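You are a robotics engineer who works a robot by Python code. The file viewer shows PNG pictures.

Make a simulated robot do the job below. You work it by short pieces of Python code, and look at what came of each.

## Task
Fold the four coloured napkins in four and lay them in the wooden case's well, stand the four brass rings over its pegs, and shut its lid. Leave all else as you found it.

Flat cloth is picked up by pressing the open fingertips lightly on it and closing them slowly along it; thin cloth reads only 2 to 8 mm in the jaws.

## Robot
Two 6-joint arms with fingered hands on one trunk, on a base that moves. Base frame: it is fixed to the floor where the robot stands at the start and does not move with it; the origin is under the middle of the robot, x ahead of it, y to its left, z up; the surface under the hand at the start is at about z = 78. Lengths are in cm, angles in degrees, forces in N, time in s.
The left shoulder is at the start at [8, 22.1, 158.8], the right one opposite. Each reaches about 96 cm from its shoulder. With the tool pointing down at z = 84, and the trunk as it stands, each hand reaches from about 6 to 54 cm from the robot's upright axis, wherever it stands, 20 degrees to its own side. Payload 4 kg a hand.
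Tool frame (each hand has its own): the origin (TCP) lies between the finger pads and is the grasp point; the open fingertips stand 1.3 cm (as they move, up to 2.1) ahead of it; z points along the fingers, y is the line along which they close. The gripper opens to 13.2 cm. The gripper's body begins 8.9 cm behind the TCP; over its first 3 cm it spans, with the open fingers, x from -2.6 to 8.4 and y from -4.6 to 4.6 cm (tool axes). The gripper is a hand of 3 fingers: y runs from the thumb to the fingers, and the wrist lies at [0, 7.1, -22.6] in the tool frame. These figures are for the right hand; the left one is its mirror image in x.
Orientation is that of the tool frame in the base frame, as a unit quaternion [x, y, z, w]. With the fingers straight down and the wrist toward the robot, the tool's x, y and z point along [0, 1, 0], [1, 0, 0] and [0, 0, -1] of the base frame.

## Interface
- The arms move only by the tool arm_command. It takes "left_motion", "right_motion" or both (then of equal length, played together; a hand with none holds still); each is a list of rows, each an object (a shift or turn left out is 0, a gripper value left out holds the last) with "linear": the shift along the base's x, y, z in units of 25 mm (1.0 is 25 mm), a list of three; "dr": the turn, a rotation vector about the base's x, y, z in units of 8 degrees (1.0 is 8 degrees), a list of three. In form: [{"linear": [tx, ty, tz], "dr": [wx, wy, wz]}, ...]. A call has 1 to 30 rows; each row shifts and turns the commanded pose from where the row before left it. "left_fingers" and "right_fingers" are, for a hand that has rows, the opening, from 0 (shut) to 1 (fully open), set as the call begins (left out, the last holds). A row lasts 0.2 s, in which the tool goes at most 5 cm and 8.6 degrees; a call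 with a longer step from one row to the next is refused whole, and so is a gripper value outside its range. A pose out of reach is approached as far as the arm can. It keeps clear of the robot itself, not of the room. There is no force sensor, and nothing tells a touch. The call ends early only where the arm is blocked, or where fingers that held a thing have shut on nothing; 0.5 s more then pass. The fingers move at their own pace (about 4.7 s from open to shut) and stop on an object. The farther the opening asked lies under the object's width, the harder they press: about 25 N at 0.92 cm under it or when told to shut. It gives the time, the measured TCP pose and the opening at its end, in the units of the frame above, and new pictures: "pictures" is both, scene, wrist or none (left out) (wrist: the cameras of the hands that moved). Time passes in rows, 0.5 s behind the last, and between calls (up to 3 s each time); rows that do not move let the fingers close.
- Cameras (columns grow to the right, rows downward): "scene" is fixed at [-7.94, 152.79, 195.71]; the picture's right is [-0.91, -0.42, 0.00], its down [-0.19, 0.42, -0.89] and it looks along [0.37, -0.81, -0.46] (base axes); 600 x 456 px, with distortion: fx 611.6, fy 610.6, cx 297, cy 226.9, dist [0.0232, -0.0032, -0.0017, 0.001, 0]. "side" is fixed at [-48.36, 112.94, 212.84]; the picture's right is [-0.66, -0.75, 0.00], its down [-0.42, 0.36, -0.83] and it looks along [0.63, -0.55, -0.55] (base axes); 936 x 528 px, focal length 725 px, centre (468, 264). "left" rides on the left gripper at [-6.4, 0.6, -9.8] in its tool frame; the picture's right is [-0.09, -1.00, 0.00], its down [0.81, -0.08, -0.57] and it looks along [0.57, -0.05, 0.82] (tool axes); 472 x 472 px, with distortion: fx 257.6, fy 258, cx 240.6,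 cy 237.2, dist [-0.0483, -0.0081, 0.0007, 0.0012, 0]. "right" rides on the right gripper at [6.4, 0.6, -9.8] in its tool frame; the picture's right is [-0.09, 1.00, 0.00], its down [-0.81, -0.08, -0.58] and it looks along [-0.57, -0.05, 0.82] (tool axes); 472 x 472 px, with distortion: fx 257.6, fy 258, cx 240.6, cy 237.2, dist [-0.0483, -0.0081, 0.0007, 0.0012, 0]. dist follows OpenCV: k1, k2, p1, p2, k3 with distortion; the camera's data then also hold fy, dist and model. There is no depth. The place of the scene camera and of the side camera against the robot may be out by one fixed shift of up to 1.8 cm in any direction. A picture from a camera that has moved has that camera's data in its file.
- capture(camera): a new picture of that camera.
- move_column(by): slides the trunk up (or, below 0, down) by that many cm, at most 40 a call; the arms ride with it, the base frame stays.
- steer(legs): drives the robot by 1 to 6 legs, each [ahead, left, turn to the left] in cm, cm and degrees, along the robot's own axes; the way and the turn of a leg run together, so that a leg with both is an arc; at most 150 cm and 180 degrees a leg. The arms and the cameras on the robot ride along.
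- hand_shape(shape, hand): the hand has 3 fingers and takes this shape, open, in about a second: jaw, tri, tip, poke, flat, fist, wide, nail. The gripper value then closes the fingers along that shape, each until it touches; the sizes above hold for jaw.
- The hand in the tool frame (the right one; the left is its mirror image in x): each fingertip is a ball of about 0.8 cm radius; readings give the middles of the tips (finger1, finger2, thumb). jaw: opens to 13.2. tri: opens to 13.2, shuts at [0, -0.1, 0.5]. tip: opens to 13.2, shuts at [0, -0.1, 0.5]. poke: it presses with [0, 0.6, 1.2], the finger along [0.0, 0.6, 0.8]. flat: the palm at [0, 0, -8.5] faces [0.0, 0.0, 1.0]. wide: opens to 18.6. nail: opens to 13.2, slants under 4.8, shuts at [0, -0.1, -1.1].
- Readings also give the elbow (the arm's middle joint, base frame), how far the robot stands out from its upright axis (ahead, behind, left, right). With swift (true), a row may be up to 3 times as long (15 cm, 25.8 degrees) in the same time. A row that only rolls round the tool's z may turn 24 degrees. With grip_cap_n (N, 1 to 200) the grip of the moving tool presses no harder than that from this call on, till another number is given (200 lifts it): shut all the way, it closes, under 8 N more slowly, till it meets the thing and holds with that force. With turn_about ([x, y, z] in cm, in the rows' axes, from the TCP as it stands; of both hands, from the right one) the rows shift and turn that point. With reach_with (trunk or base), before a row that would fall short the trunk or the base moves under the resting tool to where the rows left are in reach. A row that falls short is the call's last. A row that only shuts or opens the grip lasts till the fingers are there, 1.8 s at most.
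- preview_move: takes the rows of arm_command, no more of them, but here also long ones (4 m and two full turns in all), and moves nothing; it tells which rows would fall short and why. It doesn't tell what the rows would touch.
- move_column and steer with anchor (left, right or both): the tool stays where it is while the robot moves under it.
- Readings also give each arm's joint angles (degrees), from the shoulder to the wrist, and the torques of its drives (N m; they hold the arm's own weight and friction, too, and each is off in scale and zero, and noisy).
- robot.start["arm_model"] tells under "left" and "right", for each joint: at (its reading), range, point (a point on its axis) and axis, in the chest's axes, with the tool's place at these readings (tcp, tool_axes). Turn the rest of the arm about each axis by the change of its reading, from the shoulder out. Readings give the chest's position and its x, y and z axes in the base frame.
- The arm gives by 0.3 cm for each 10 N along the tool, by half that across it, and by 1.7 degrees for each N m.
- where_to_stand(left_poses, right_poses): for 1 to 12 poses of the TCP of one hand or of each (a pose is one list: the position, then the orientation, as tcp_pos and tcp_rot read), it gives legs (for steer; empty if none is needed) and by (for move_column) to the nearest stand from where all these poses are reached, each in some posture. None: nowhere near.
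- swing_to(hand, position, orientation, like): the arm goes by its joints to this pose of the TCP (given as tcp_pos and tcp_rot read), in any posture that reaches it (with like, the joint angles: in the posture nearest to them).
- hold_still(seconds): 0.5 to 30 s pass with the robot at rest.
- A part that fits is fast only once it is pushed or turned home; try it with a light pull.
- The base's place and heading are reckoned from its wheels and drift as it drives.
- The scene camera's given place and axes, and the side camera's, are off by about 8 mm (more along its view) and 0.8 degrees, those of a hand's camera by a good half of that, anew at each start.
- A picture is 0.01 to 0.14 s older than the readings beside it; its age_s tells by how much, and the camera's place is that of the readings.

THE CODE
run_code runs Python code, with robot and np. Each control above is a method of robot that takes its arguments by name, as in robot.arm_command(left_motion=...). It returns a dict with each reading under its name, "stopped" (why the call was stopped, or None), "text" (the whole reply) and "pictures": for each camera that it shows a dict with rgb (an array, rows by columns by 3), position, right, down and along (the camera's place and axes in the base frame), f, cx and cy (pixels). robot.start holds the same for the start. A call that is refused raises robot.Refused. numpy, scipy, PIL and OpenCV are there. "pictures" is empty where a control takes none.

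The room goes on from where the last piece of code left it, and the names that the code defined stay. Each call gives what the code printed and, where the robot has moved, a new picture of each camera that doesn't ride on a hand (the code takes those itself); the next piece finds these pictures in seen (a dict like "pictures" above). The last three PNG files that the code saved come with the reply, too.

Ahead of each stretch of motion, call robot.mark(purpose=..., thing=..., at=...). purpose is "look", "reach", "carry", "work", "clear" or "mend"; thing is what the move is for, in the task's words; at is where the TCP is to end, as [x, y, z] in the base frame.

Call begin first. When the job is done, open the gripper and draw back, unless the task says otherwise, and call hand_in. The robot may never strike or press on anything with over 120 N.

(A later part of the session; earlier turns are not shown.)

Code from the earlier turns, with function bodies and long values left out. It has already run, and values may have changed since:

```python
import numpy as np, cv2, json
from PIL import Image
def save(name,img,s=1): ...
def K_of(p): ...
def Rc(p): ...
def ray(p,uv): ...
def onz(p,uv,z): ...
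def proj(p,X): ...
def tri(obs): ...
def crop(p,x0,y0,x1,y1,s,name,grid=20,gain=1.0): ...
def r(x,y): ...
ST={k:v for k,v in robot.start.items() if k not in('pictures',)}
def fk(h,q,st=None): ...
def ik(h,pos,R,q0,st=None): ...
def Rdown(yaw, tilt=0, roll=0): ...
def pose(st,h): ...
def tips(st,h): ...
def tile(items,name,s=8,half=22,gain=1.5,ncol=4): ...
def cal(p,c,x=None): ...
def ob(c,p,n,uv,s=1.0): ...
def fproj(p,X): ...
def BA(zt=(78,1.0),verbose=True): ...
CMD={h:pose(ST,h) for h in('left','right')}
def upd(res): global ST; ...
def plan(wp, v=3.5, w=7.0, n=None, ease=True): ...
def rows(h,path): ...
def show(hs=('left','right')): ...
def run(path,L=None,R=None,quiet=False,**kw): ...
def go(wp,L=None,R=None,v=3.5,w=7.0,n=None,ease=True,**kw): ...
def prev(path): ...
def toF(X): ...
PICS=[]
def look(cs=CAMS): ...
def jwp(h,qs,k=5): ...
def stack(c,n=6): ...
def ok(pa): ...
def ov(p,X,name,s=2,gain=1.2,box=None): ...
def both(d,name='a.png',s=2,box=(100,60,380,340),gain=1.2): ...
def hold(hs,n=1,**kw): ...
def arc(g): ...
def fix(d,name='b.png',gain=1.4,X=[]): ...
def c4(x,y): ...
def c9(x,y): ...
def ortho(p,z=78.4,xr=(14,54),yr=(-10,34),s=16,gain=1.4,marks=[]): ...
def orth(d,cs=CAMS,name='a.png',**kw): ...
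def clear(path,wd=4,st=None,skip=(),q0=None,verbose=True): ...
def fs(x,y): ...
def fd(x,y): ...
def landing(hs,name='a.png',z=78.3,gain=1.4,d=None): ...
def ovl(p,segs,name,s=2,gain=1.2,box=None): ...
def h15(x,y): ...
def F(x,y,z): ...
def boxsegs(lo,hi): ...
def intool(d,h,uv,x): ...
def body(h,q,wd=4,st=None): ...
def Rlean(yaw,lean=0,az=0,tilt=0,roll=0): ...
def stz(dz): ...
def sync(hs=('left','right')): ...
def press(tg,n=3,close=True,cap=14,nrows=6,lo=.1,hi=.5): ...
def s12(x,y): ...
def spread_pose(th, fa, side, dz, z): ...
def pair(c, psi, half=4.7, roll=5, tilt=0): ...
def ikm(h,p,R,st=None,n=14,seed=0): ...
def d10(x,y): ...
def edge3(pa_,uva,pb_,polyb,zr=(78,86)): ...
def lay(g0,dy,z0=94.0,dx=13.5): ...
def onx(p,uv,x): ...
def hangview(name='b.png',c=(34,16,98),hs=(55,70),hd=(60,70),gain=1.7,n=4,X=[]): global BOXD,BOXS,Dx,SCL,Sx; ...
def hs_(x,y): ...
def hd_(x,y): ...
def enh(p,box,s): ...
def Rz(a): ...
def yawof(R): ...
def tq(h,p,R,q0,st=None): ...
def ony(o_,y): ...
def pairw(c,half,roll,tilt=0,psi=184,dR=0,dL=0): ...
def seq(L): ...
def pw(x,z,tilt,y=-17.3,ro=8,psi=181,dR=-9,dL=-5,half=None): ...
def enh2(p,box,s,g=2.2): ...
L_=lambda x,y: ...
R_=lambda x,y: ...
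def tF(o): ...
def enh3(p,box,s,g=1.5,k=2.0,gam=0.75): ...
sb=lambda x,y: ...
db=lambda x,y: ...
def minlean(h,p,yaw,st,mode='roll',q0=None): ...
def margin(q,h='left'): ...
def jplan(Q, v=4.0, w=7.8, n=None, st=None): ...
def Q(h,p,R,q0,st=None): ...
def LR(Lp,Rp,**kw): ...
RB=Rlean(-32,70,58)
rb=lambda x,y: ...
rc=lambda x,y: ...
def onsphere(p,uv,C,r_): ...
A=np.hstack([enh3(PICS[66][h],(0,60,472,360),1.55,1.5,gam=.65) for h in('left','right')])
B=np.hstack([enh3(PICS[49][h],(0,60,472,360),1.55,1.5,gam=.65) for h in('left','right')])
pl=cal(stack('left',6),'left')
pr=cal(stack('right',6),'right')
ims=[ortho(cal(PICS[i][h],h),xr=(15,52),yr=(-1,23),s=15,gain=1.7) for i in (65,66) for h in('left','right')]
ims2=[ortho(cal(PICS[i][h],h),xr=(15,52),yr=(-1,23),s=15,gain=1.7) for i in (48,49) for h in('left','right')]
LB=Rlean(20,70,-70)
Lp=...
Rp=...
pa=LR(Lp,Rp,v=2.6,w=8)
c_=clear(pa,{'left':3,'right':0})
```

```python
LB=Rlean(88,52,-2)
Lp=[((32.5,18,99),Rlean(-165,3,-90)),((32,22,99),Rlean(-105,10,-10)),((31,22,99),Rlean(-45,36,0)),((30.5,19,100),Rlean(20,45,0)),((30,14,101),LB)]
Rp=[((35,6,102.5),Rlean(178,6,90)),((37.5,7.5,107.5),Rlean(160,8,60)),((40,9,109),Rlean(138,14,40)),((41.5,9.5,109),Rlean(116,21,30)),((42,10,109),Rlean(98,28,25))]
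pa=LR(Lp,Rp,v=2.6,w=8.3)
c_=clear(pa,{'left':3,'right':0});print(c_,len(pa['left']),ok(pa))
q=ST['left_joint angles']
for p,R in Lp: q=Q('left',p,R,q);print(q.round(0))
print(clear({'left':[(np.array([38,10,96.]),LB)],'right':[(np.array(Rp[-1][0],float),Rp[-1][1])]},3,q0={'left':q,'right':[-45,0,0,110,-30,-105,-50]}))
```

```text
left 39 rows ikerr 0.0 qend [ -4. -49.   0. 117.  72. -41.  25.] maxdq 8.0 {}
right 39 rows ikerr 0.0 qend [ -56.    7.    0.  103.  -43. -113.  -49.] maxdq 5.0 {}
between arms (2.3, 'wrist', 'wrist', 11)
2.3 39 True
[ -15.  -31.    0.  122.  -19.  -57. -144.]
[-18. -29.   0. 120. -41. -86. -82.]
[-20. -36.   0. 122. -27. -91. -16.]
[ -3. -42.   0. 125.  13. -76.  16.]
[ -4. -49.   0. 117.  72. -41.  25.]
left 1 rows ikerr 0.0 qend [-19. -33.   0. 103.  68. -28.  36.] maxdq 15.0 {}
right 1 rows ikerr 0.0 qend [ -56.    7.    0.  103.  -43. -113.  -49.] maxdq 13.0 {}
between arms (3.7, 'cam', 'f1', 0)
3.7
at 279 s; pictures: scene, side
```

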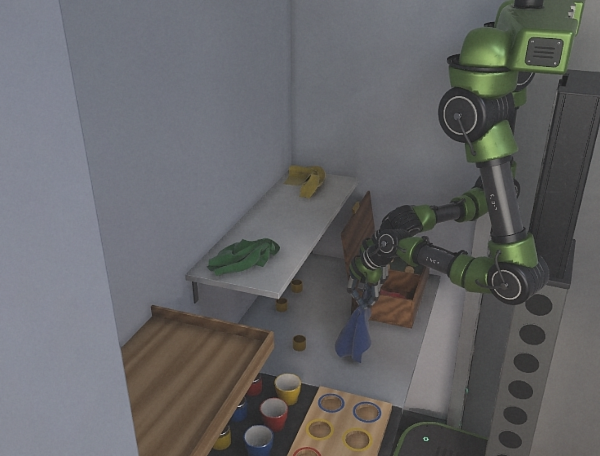

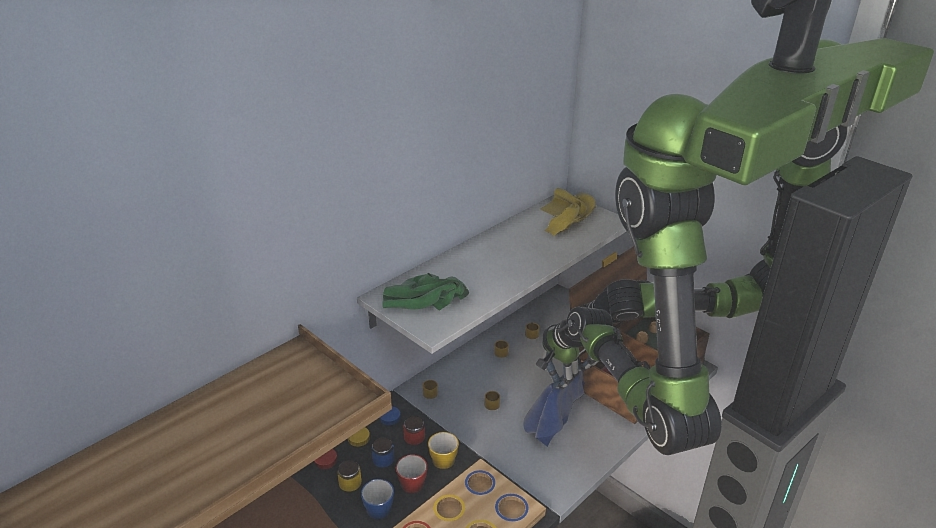

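```python
Rp[-2]=((41.5,9.5,109),Rlean(116,23,30));Rp[-1]=((42,10,109),Rlean(98,31,25))
pa=LR(Lp,Rp,v=2.6,w=8.3)
if clear(pa,{'left':3,'right':0})>1.5 and ok(pa):
    robot.mark(purpose='mend',thing='blue napkin',at=[30,14,101])
    hold(['left'],3,L=3.0)
    run({h:pa[h][:20] for h in pa},quiet=True)
    p2={h:pa[h][20:] for h in pa}
    if not ST['stopped'] and ok(p2): run(p2)
    d=look();hangview('b.png',c=(39,11,96),hs=(60,70),hd=(65,70),gain=1.9)
    Image.fromarray(np.hstack([ov(d['left'],[],None,1.5,1.6),ov(d['right'],[],None,1.5,1.4)])).save('a.png')
```

```text
left 39 rows ikerr 0.0 qend [ -4. -49.   0. 117.  72. -41.  25.] maxdq 8.0 {}
right 39 rows ikerr 0.0 qend [ -57.    5.    0.  104.  -44. -111.  -46.] maxdq 5.0 {}
between arms (2.3, 'wrist', 'wrist', 11)
left pos [33.18 13.32 97.07] err [-0.08 -0.12  0.07] rot err [-0.05  0.38  0.28] w 3.02 q [-22.7, -30.4, 0.0, 117.9, -18.6, -47.9, -143.3] tq [0.58, -0.99, 0.53, 8.36, -0.37, 0.55, 0.22]
t 280.6 stopped None chest [0.1, 0.06, 158.75]
left pos [ 29.96  13.93 101.07] err [-0.04 -0.07  0.07] rot err [-0.17  0.15  0.26] w 3.02 q [-7.8, -49.1, 0.0, 117.2, 71.8, -37.3, 27.2] tq [0.04, -7.23, 0.33, 7.76, 0.33, 0.23, 0.0]
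right pos [ 41.91  10.08 109.13] err [-0.09  0.08  0.13] rot err [-0.53  0.04 -0.16] w 0.0 q [-57.2, 5.3, 0.0, 104.1, -44.4, -112.2, -46.5] tq [1.1, 7.8, -0.44, 8.41, -0.53, 0.17, 0.07]
t 289.9 stopped None chest [0.06, 0.12, 158.75]
pic set 68
at 291 s; pictures: scene, side, b.png, a.png
```

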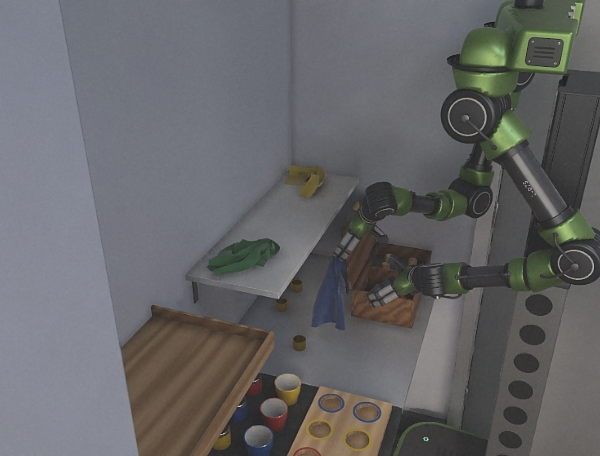

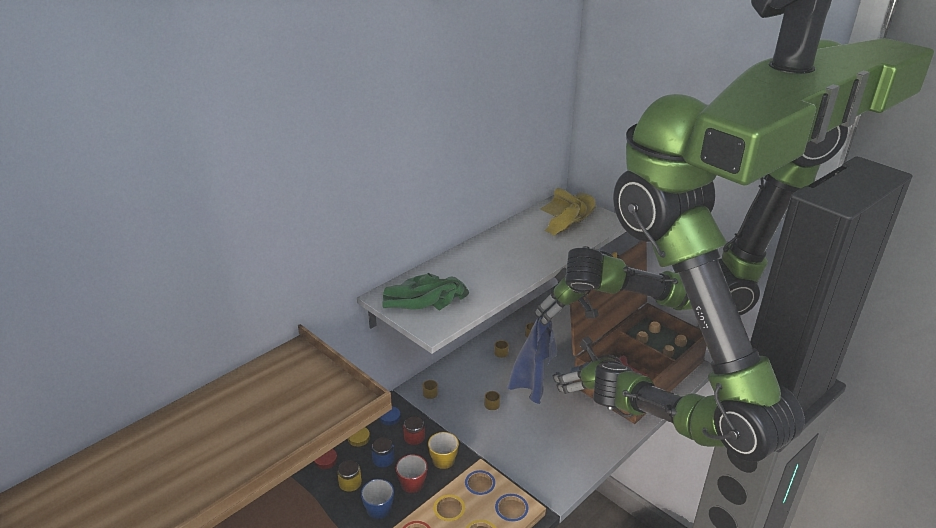

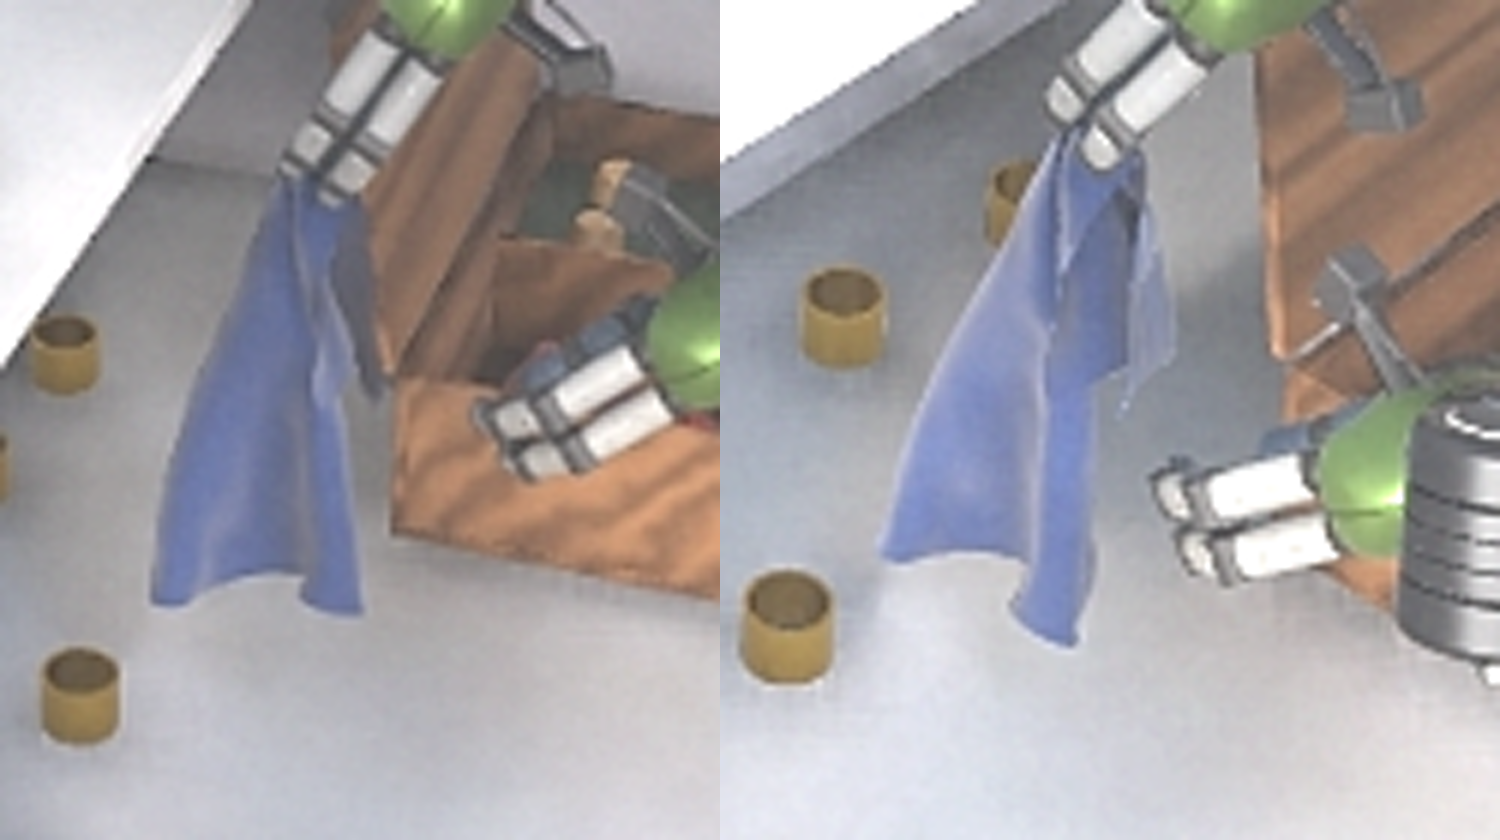

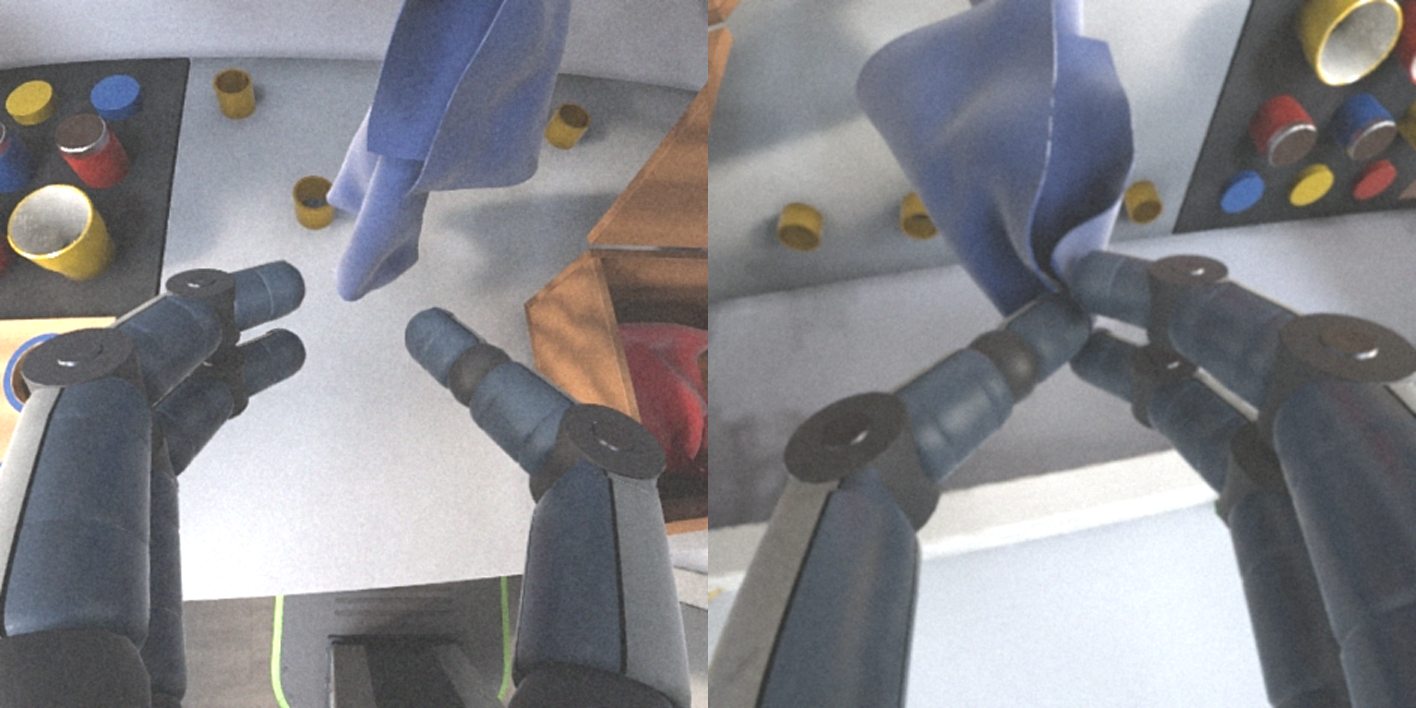

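```python
pl=cal(stack('left',6),'left');pr=cal(stack('right',6),'right');hangview('b.png',c=(39,11,96),hs=(60,70),hd=(65,70),gain=1.9)
l15=lambda x,y:(pl,(x/1.5-.2,y/1.5-.2));r15=lambda x,y:(pr,((x-708)/1.5-.2,y/1.5-.2))
print('c1',tri([hs_(375,402),hd_(1122,412),l15(410,193)]))
print('c1 bulge',tri([r15(858,85),l15(535,178)]))
print('c0',tri([r15(1107,40),l15(367,152)]))
Image.fromarray(np.hstack([enh3(pl,(200,0,400,220),3.5,1.4),enh3(pr,(90,0,290,220),3.5,1.4)])).save('a.png')
print(tips(ST,'right').mean(0))
```

```text
c1 (array([38.23, 11.59, 97.6 ]), [0.03, 0.02, 0.01])
c1 bulge (array([43.93,  2.82, 93.3 ]), [0.09, 0.09])
c0 (array([40.47, 13.51, 97.39]), [0.12, 0.12])
[ 42.1   10.35 108.71]
at 291 s; pictures: b.png, a.png
```

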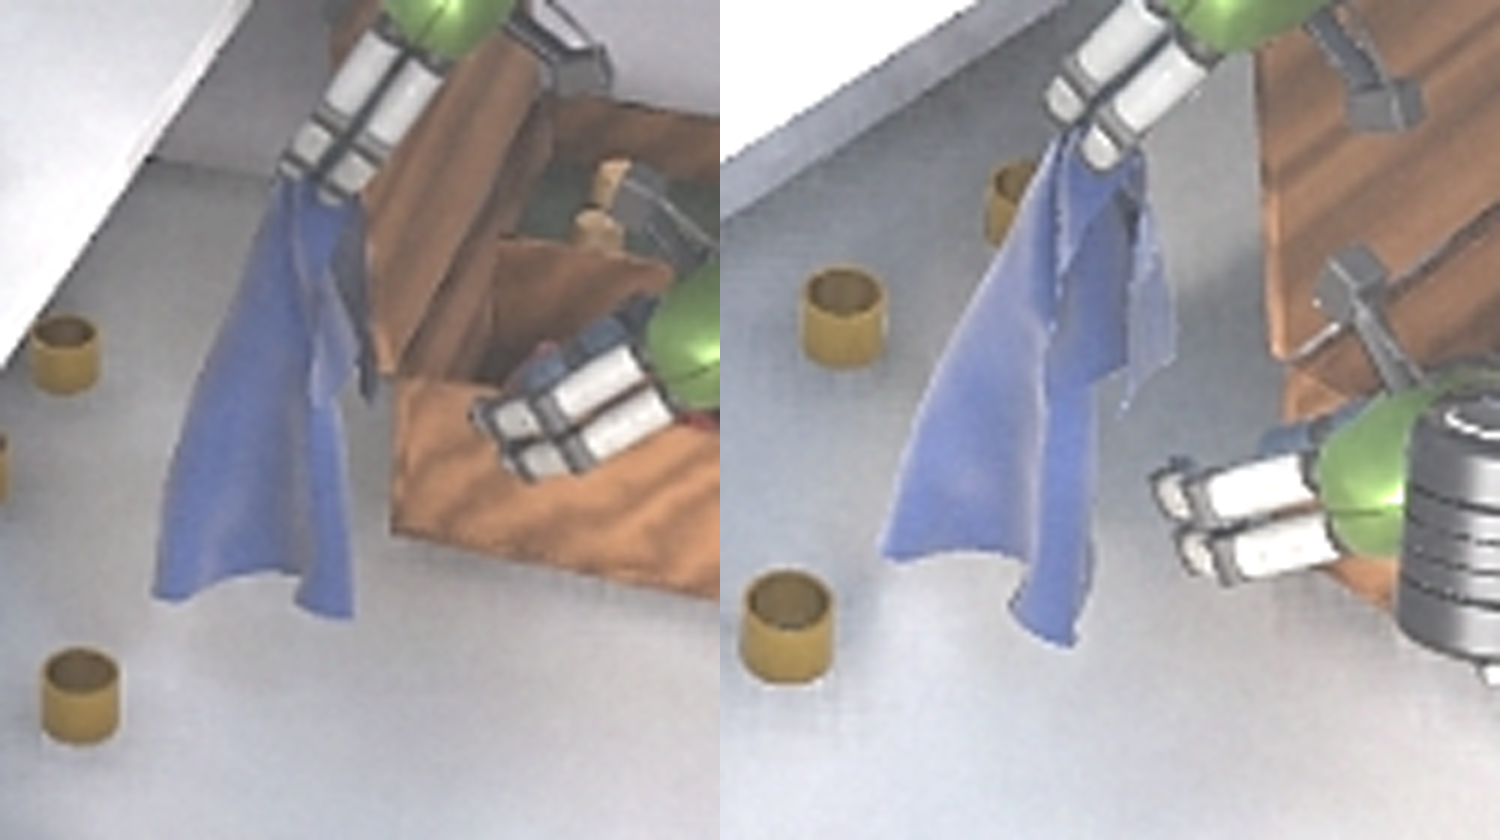

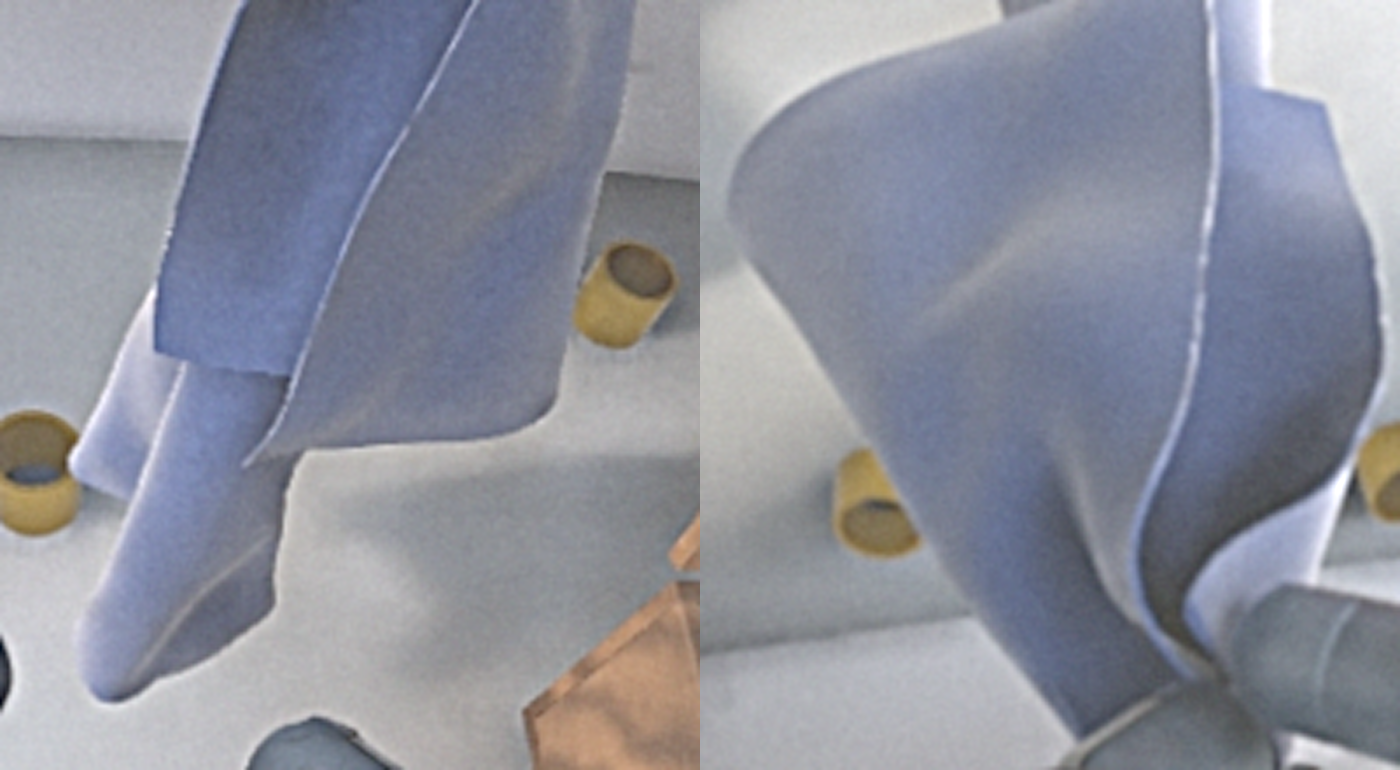

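```python
LB=Rlean(78,55,-10)
Pp=np.array([39.55,9.8,98.7]);Tf=Pp-.5*LB[:,2]-.4*LB[:,1];print(Tf)
pa=plan({'left':[(Tf+[-2.9,3.0,.6],LB)]},v=2)
c_=clear(pa,3)
if c_>1 and ok(pa):
    robot.mark(purpose='mend',thing='blue napkin',at=[float(x) for x in Tf])
    run(pa)
    pl=cal(stack('left',6),'left');pr=cal(stack('right',3),'right')
    ov(pl,[(38.3,11.8,97.5),(40.47,13.5,97.4),Pp],'a.png',3,1.6,(110,20,400,330))
```

```text
[39.07  9.48 98.98]
left 5 rows ikerr 0.0 qend [  3. -38.   0. 110.  69. -55.  20.] maxdq 6.0 {}
between arms (3.0, 'cam', 'cam', 4)
left pos [36.15 12.36 99.65] err [-0.02 -0.12  0.07] rot err [-0.16  0.12  0.14] w 3.02 q [1.7, -38.1, 0.0, 110.4, 68.8, -53.8, 20.3] tq [0.13, -3.91, 0.49, 7.67, 0.53, 0.24, 0.05]
t 292.5 stopped None chest [0.13, 0.09, 158.75]
at 293 s; pictures: scene, side, a.png
```

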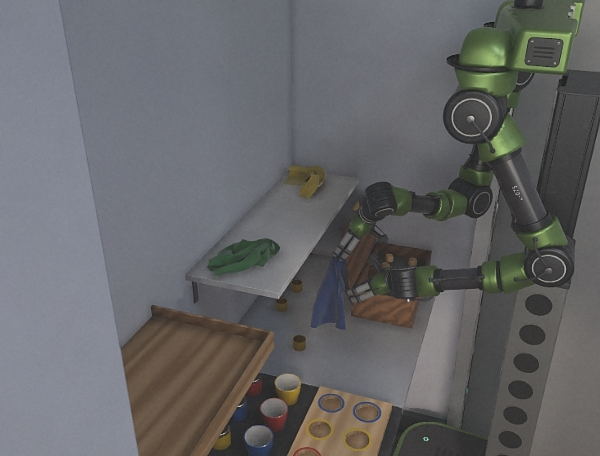

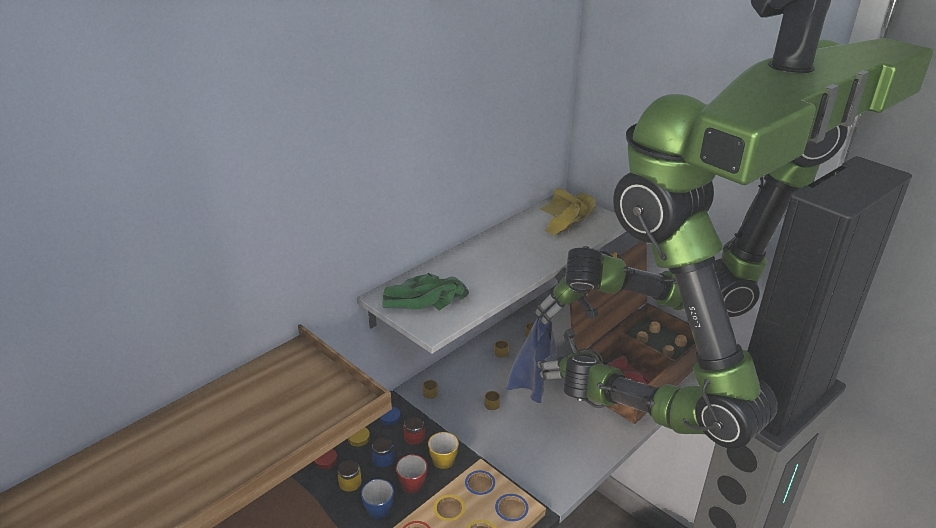

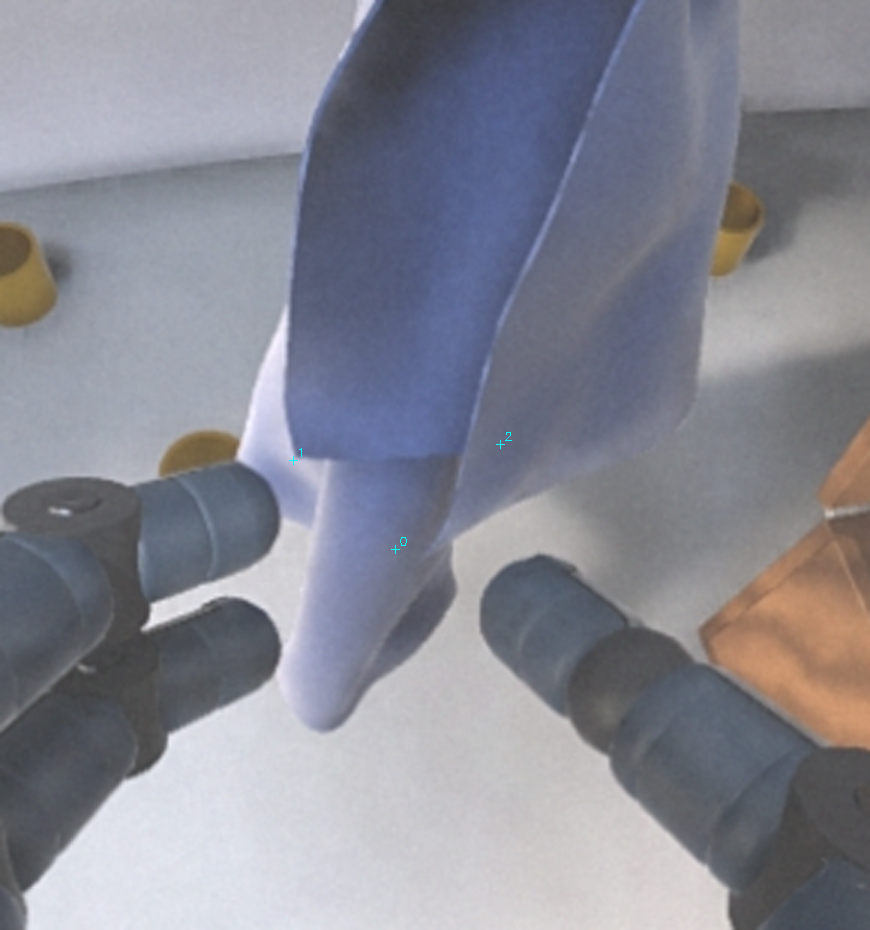

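```python
Tf2=Tf+[-.15,-.3,0]
pa=plan({'left':[(Tf2+[-1.4,1.1,.3],LB),(Tf2,LB)]},v=1.2)
c_=clear(pa,3)
if c_>1 and ok(pa):
    run(pa)
    pl=cal(stack('left',4),'left');pr=cal(stack('right',3),'right')
    Image.fromarray(np.hstack([ov(pl,[],None,2.5,1.6,(110,40,400,350)),ov(pr,[],None,2.5,1.5,(60,0,350,310))])).save('a.png')
```

```text
left 5 rows ikerr 0.0 qend [-11. -33.   0. 107.  67. -43.  28.] maxdq 4.0 {}
between arms (1.4, 'cam', 'cam', 4)
left pos [38.91  9.12 99.05] err [-0.01 -0.06  0.07] rot err [-0.11  0.12  0.29] w 3.02 q [-11.9, -33.5, 0.0, 107.4, 67.0, -42.3, 28.9] tq [0.25, -2.03, 0.79, 7.85, 0.27, 0.27, 0.1]
t 294.0 stopped None chest [0.14, 0.11, 158.75]
at 295 s; pictures: scene, side, a.png
```

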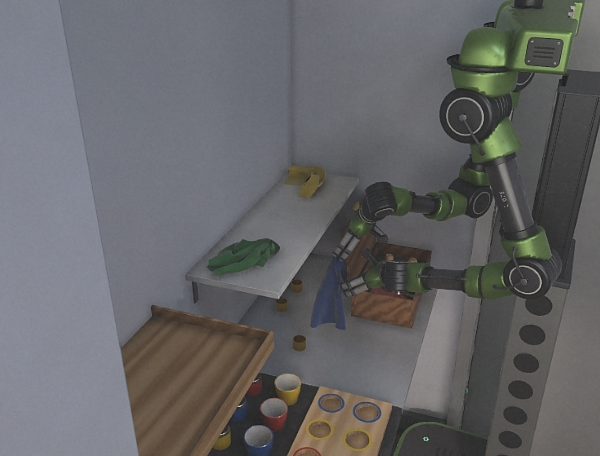

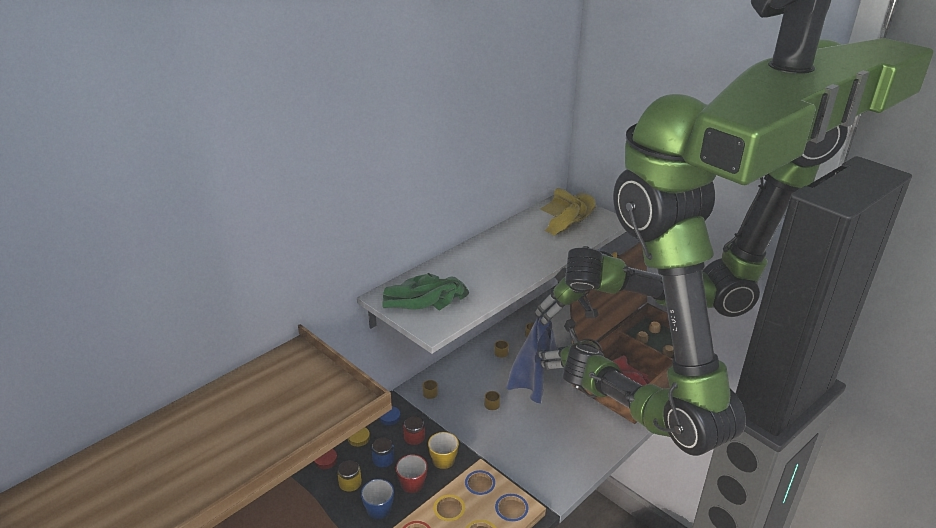

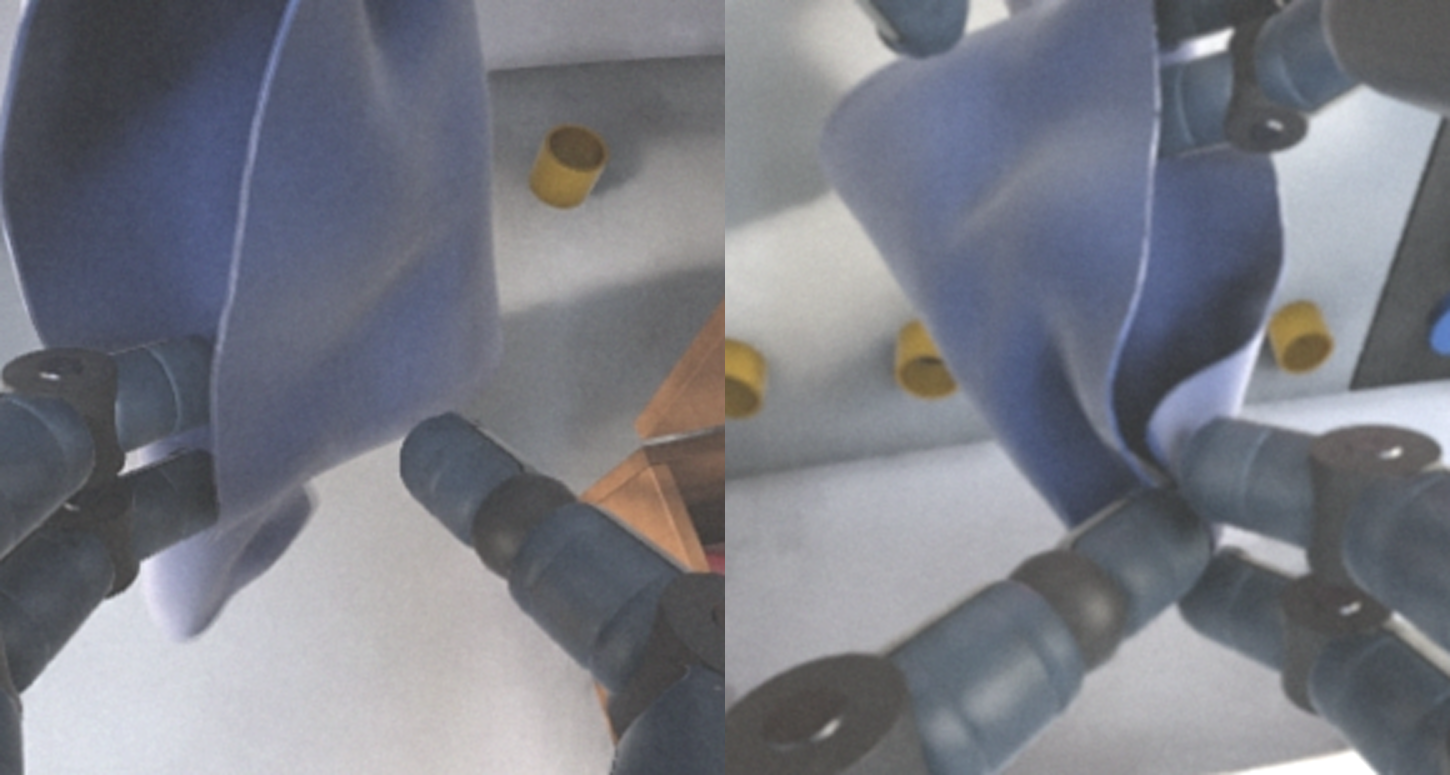

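```python
hold(['left'],6,L=0,grip_cap_n=14);print(ST['left_fingertips'])
pl=cal(stack('left',4),'left');pr=cal(stack('right',3),'right')
Image.fromarray(np.hstack([ov(pl,[],None,2.5,1.6,(110,40,400,350)),ov(pr,[],None,2.5,1.5,(60,0,350,310))])).save('a.png')
```

```text
left pos [38.9   9.1  99.06] err [-0.02 -0.08  0.08] rot err [-0.16  0.12  0.14] w 0.0 q [-11.9, -33.5, 0.0, 107.4, 67.1, -42.3, 28.8] tq [0.29, -2.35, 0.63, 8.53, 0.26, 0.19, 0.09]
t 297.9 stopped None chest [0.12, 0.11, 158.75]
[[-1.23, 0.39, 0.51], [1.1, 0.39, 0.61], [-0.02, -0.59, 0.59]]
at 298 s; pictures: scene, side, a.png
```

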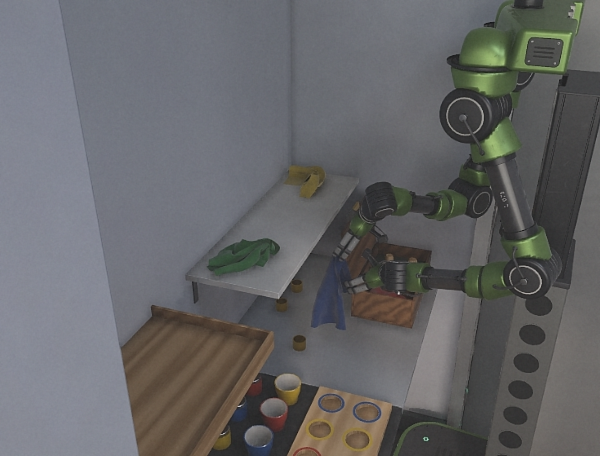

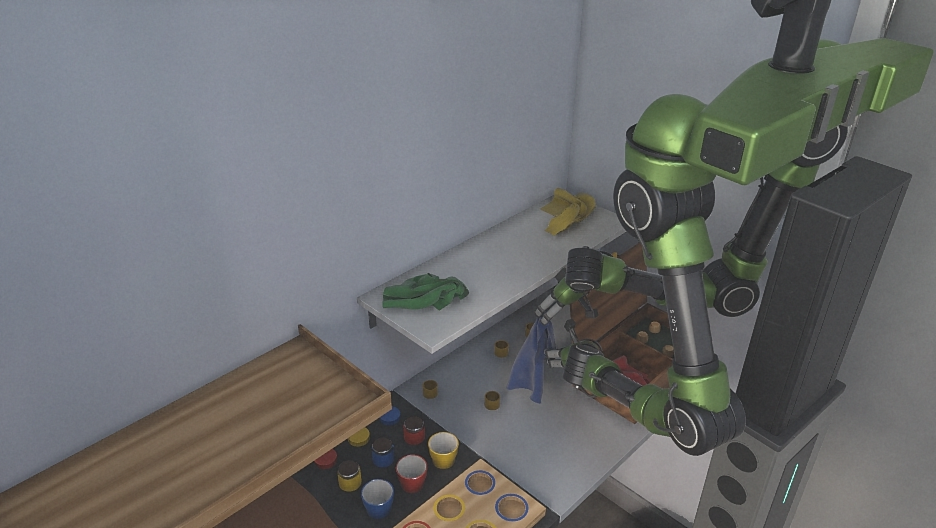

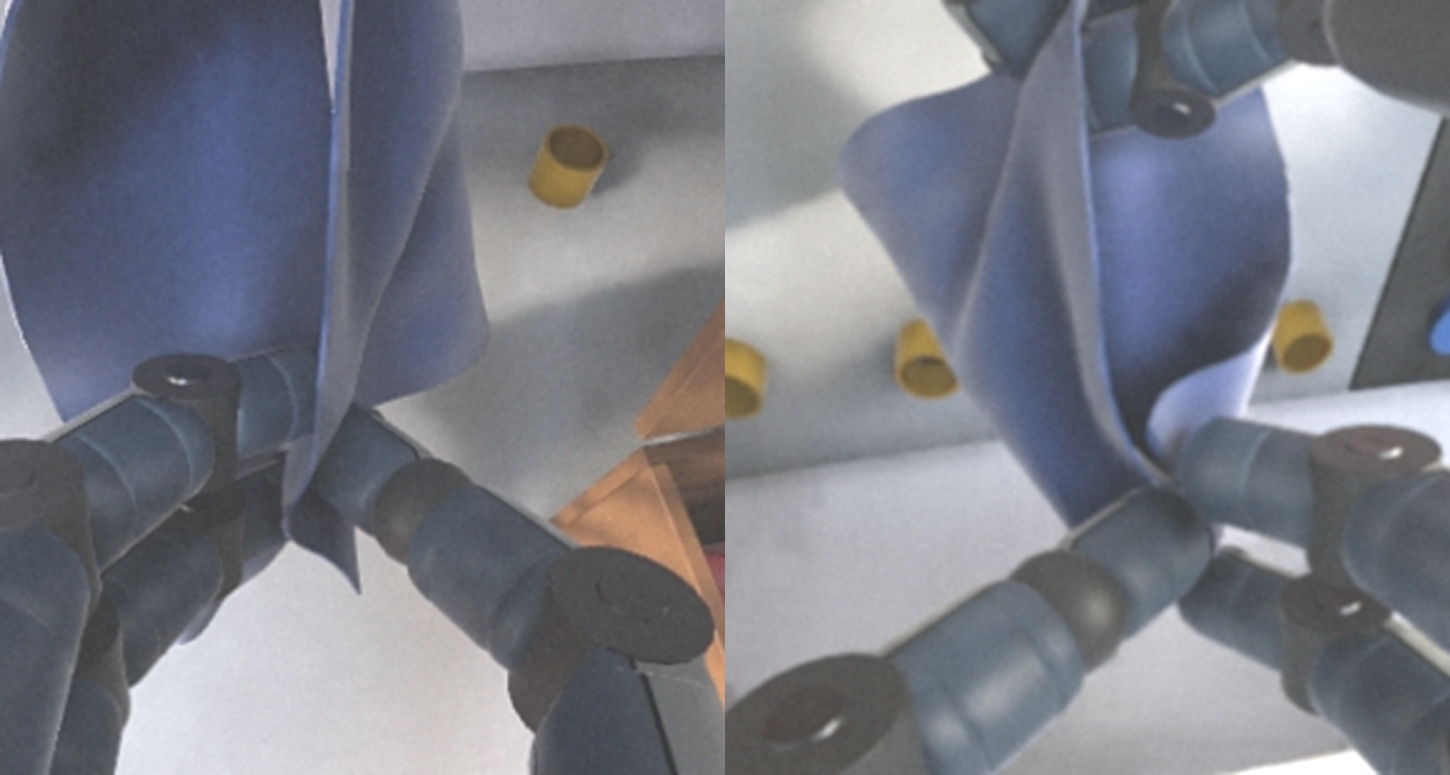

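```python
sv=dict(CMD)
pa1=plan({'left':[((37.5,14,101),Rlean(84,48,-12)),((36.5,16.5,105),Rlean(90,38,-15))]},v=2)
c1_=clear(pa1,0);q1=Q('left',*pa1['left'][-1],[10,-35,0,120,70,-60,30]);CMD['left']=pa1['left'][-1]
Lp=[((35.5,18,111),Rlean(104,22,-25)),((34.3,18.3,116),Rlean(120,8,-70)),((34,18.3,117.3),Rlean(135,8,-110)),((34,18.3,117.3),Rlean(142,9,-110))]
Rp=[((41,6,109),Rlean(80,36,30)),((38,3,107),Rlean(45,48,40)),((34,2,103.5),Rlean(5,60,50)),((30.5,2.0,99.5),RB)]
pa2=LR(Lp,Rp,v=2.6,w=7.5);c2_=clear(pa2,{'left':0,'right':3},q0={'left':q1});CMD.update(sv)
if min(c1_,c2_)>1.2 and ok(pa1):
    robot.mark(purpose='mend',thing='blue napkin',at=[34,18.3,117.3])
    run(pa1,quiet=True)
    if ok(pa2):
        hold(['right'],2,R=2.95,quiet=True);run(pa2)
        d=look();hangview('b.png',c=(35,16,99),hs=(60,75),hd=(65,75),gain=1.9,n=2)
        Image.fromarray(np.hstack([ov(d['left'],[],None,1.5,1.5),ov(d['right'],[],None,1.5,1.8)])).save('a.png')
```

```text
left 7 rows ikerr 0.0 qend [ 18. -34.   0. 124.  59. -80.  52.] maxdq 7.0 {}
between arms (1.0, 'cam', 'f1', 1)
left 24 rows ikerr 0.0 qend [ 10. -17.   0. 144.  36. -98. 149.] maxdq 11.0 {}
right 24 rows ikerr 0.0 qend [ -8. -26.   0.  94.  75. -86.  -8.] maxdq 6.0 {}
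between arms (2.8, 'tb', 'f1', 1)
at 298 s; pictures: none, as the robot has not moved
```

```python
sv=dict(CMD)
pa1=plan({'left':[((36.5,13.3,100.3),Rlean(84,50,-12)),((36.2,16.3,104.6),Rlean(90,39,-15))]},v=2)
print([round(float(np.linalg.norm(a[0]-CMD['right'][0])),1) for a in pa1['left']])
c1_=clear(pa1,0);q1=Q('left',*pa1['left'][-1],[10,-35,0,120,70,-60,30]);CMD['left']=pa1['left'][-1]
pa2=LR(Lp,Rp,v=2.6,w=7.5);c2_=clear(pa2,{'left':0,'right':3},q0={'left':q1});CMD.update(sv)
if min(c1_,c2_)>1.2 and ok(pa1):
    robot.mark(purpose='mend',thing='blue napkin',at=[34,18.3,117.3])
    run(pa1,quiet=True)
    if ok(pa2):
        hold(['right'],2,R=2.95,quiet=True);run(pa2)
        d=look();hangview('b.png',c=(35,16,99),hs=(60,75),hd=(65,75),gain=1.9,n=2)
        Image.fromarray(np.hstack([ov(d['left'],[],None,1.5,1.5),ov(d['right'],[],None,1.5,1.8)])).save('a.png')
```

```text
[10.6, 10.8, 10.8, 10.7, 10.3, 9.8, 9.6]
left 7 rows ikerr 0.0 qend [ 18. -35.   0. 123.  60. -79.  50.] maxdq 7.0 {}
between arms (1.8, 'cam', 'cam', 0)
left 24 rows ikerr 0.0 qend [ 10. -17.   0. 144.  36. -98. 149.] maxdq 12.0 {}
right 24 rows ikerr 0.0 qend [ -8. -26.   0.  94.  75. -86.  -8.] maxdq 6.0 {}
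between arms (3.0, 'tb', 'f1', 1)
left hand would fall short: row 6, 7 (row 6: the arm would meet the robot's body; short by 1.2 cm and 3.0 degrees; no clear posture reaches the last pose from here; it does with the base 7.1 cm ahead and 7.1 to the left; it does with the tool turned by [1.0, 15.0, -2.0] degrees about the base axes; with reach_with the robot looks for a place from which the rows are in reach)
left fingertips at the last pose, as now bent (base frame): [[37.5, 16.6, 105.0], [35.7, 16.5, 103.4], [36.5, 15.6, 104.4]]
at 298 s; pictures: scene, side
```

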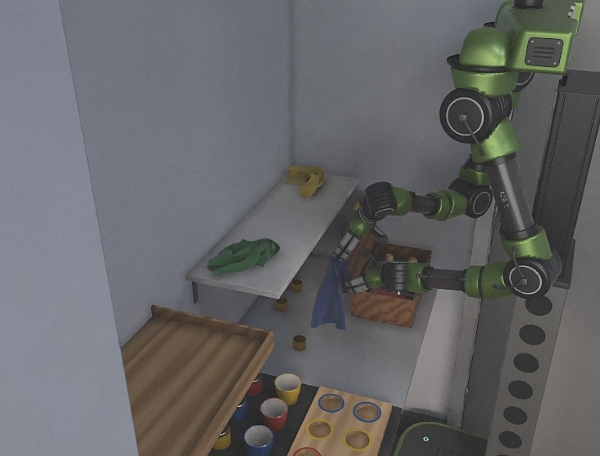

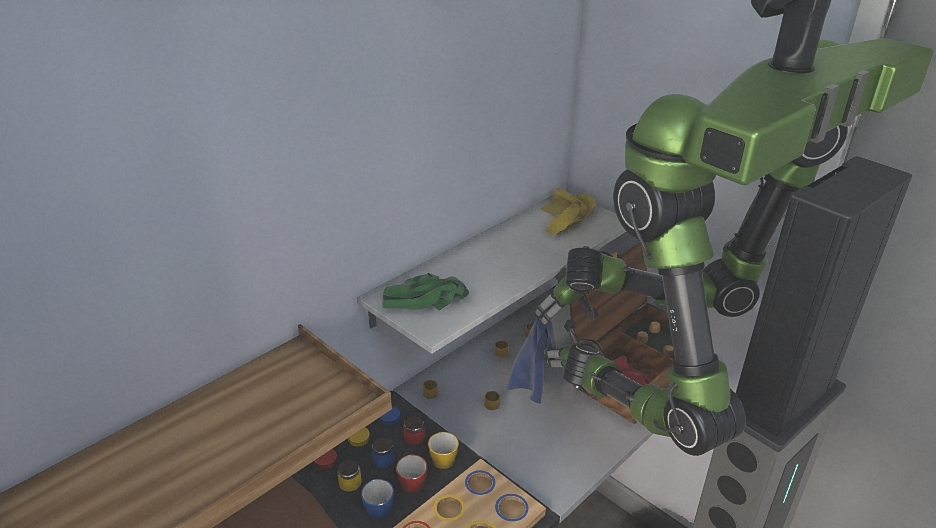

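```python
sv=dict(CMD)
pa1=plan({'left':[((36.8,13.3,100.8),Rlean(84,50,-4)),((36.8,16.6,104.6),Rlean(90,40,4))]},v=2)
print([round(float(np.linalg.norm(a[0]-CMD['right'][0])),1) for a in pa1['left']])
Lp=[((35.8,18,111),Rlean(104,20,5)),((34.5,18.3,116),Rlean(120,5,-60)),((34,18.3,117.3),Rlean(135,8,-110)),((34,18.3,117.3),Rlean(142,9,-110))]
c1_=clear(pa1,0);q1=Q('left',*pa1['left'][-1],[10,-35,0,120,70,-60,30]);CMD['left']=pa1['left'][-1]
pa2=LR(Lp,Rp,v=2.6,w=7.5);c2_=clear(pa2,{'left':0,'right':3},q0={'left':q1});CMD.update(sv)
if min(c1_,c2_)>1.0 and ok(pa1):
    robot.mark(purpose='mend',thing='blue napkin',at=[34,18.3,117.3])
    run(pa1,quiet=True)
    if ok(pa2):
        hold(['right'],2,R=2.95,quiet=True);run(pa2)
        d=look();hangview('b.png',c=(35,16,99),hs=(60,75),hd=(65,75),gain=1.9,n=2)
        Image.fromarray(np.hstack([ov(d['left'],[],None,1.5,1.5),ov(d['right'],[],None,1.5,1.8)])).save('a.png')
```

```text
[10.5, 10.4, 10.4, 10.1, 9.8, 9.5, 9.5]
left 7 rows ikerr 0.0 qend [  2. -37.   0. 126.  46. -61.  60.] maxdq 8.0 {}
between arms (1.5, 'cam', 'cam', 0)
left 25 rows ikerr 0.0 qend [ 10. -17.   0. 144.  36. -98. 149.] maxdq 10.0 {}
right 25 rows ikerr 0.0 qend [ -8. -26.   0.  94.  75. -86.  -8.] maxdq 6.0 {}
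between arms (2.4, 'cam', 'fb', 0)
left pos [ 34.    18.22 117.41] err [ 0.   -0.08  0.11] rot err [0.04 0.11 0.35] w 0.0 q [9.8, -17.7, 0.0, 144.6, 35.5, -97.8, 150.0] tq [1.02, 2.44, 0.51, 7.54, 0.3, 0.39, 0.17]
right pos [30.41  2.02 99.63] err [-0.09  0.02  0.13] rot err [-0.27  0.28  0.38] w 2.95 q [-7.8, -26.1, 0.0, 94.8, 74.9, -86.6, -7.8] tq [0.73, -0.06, -0.37, 7.31, 1.22, -0.21, -0.15]
t 307.5 stopped None chest [0.09, 0.01, 158.75]
pic set 69
at 308 s; pictures: scene, side, b.png, a.png
```

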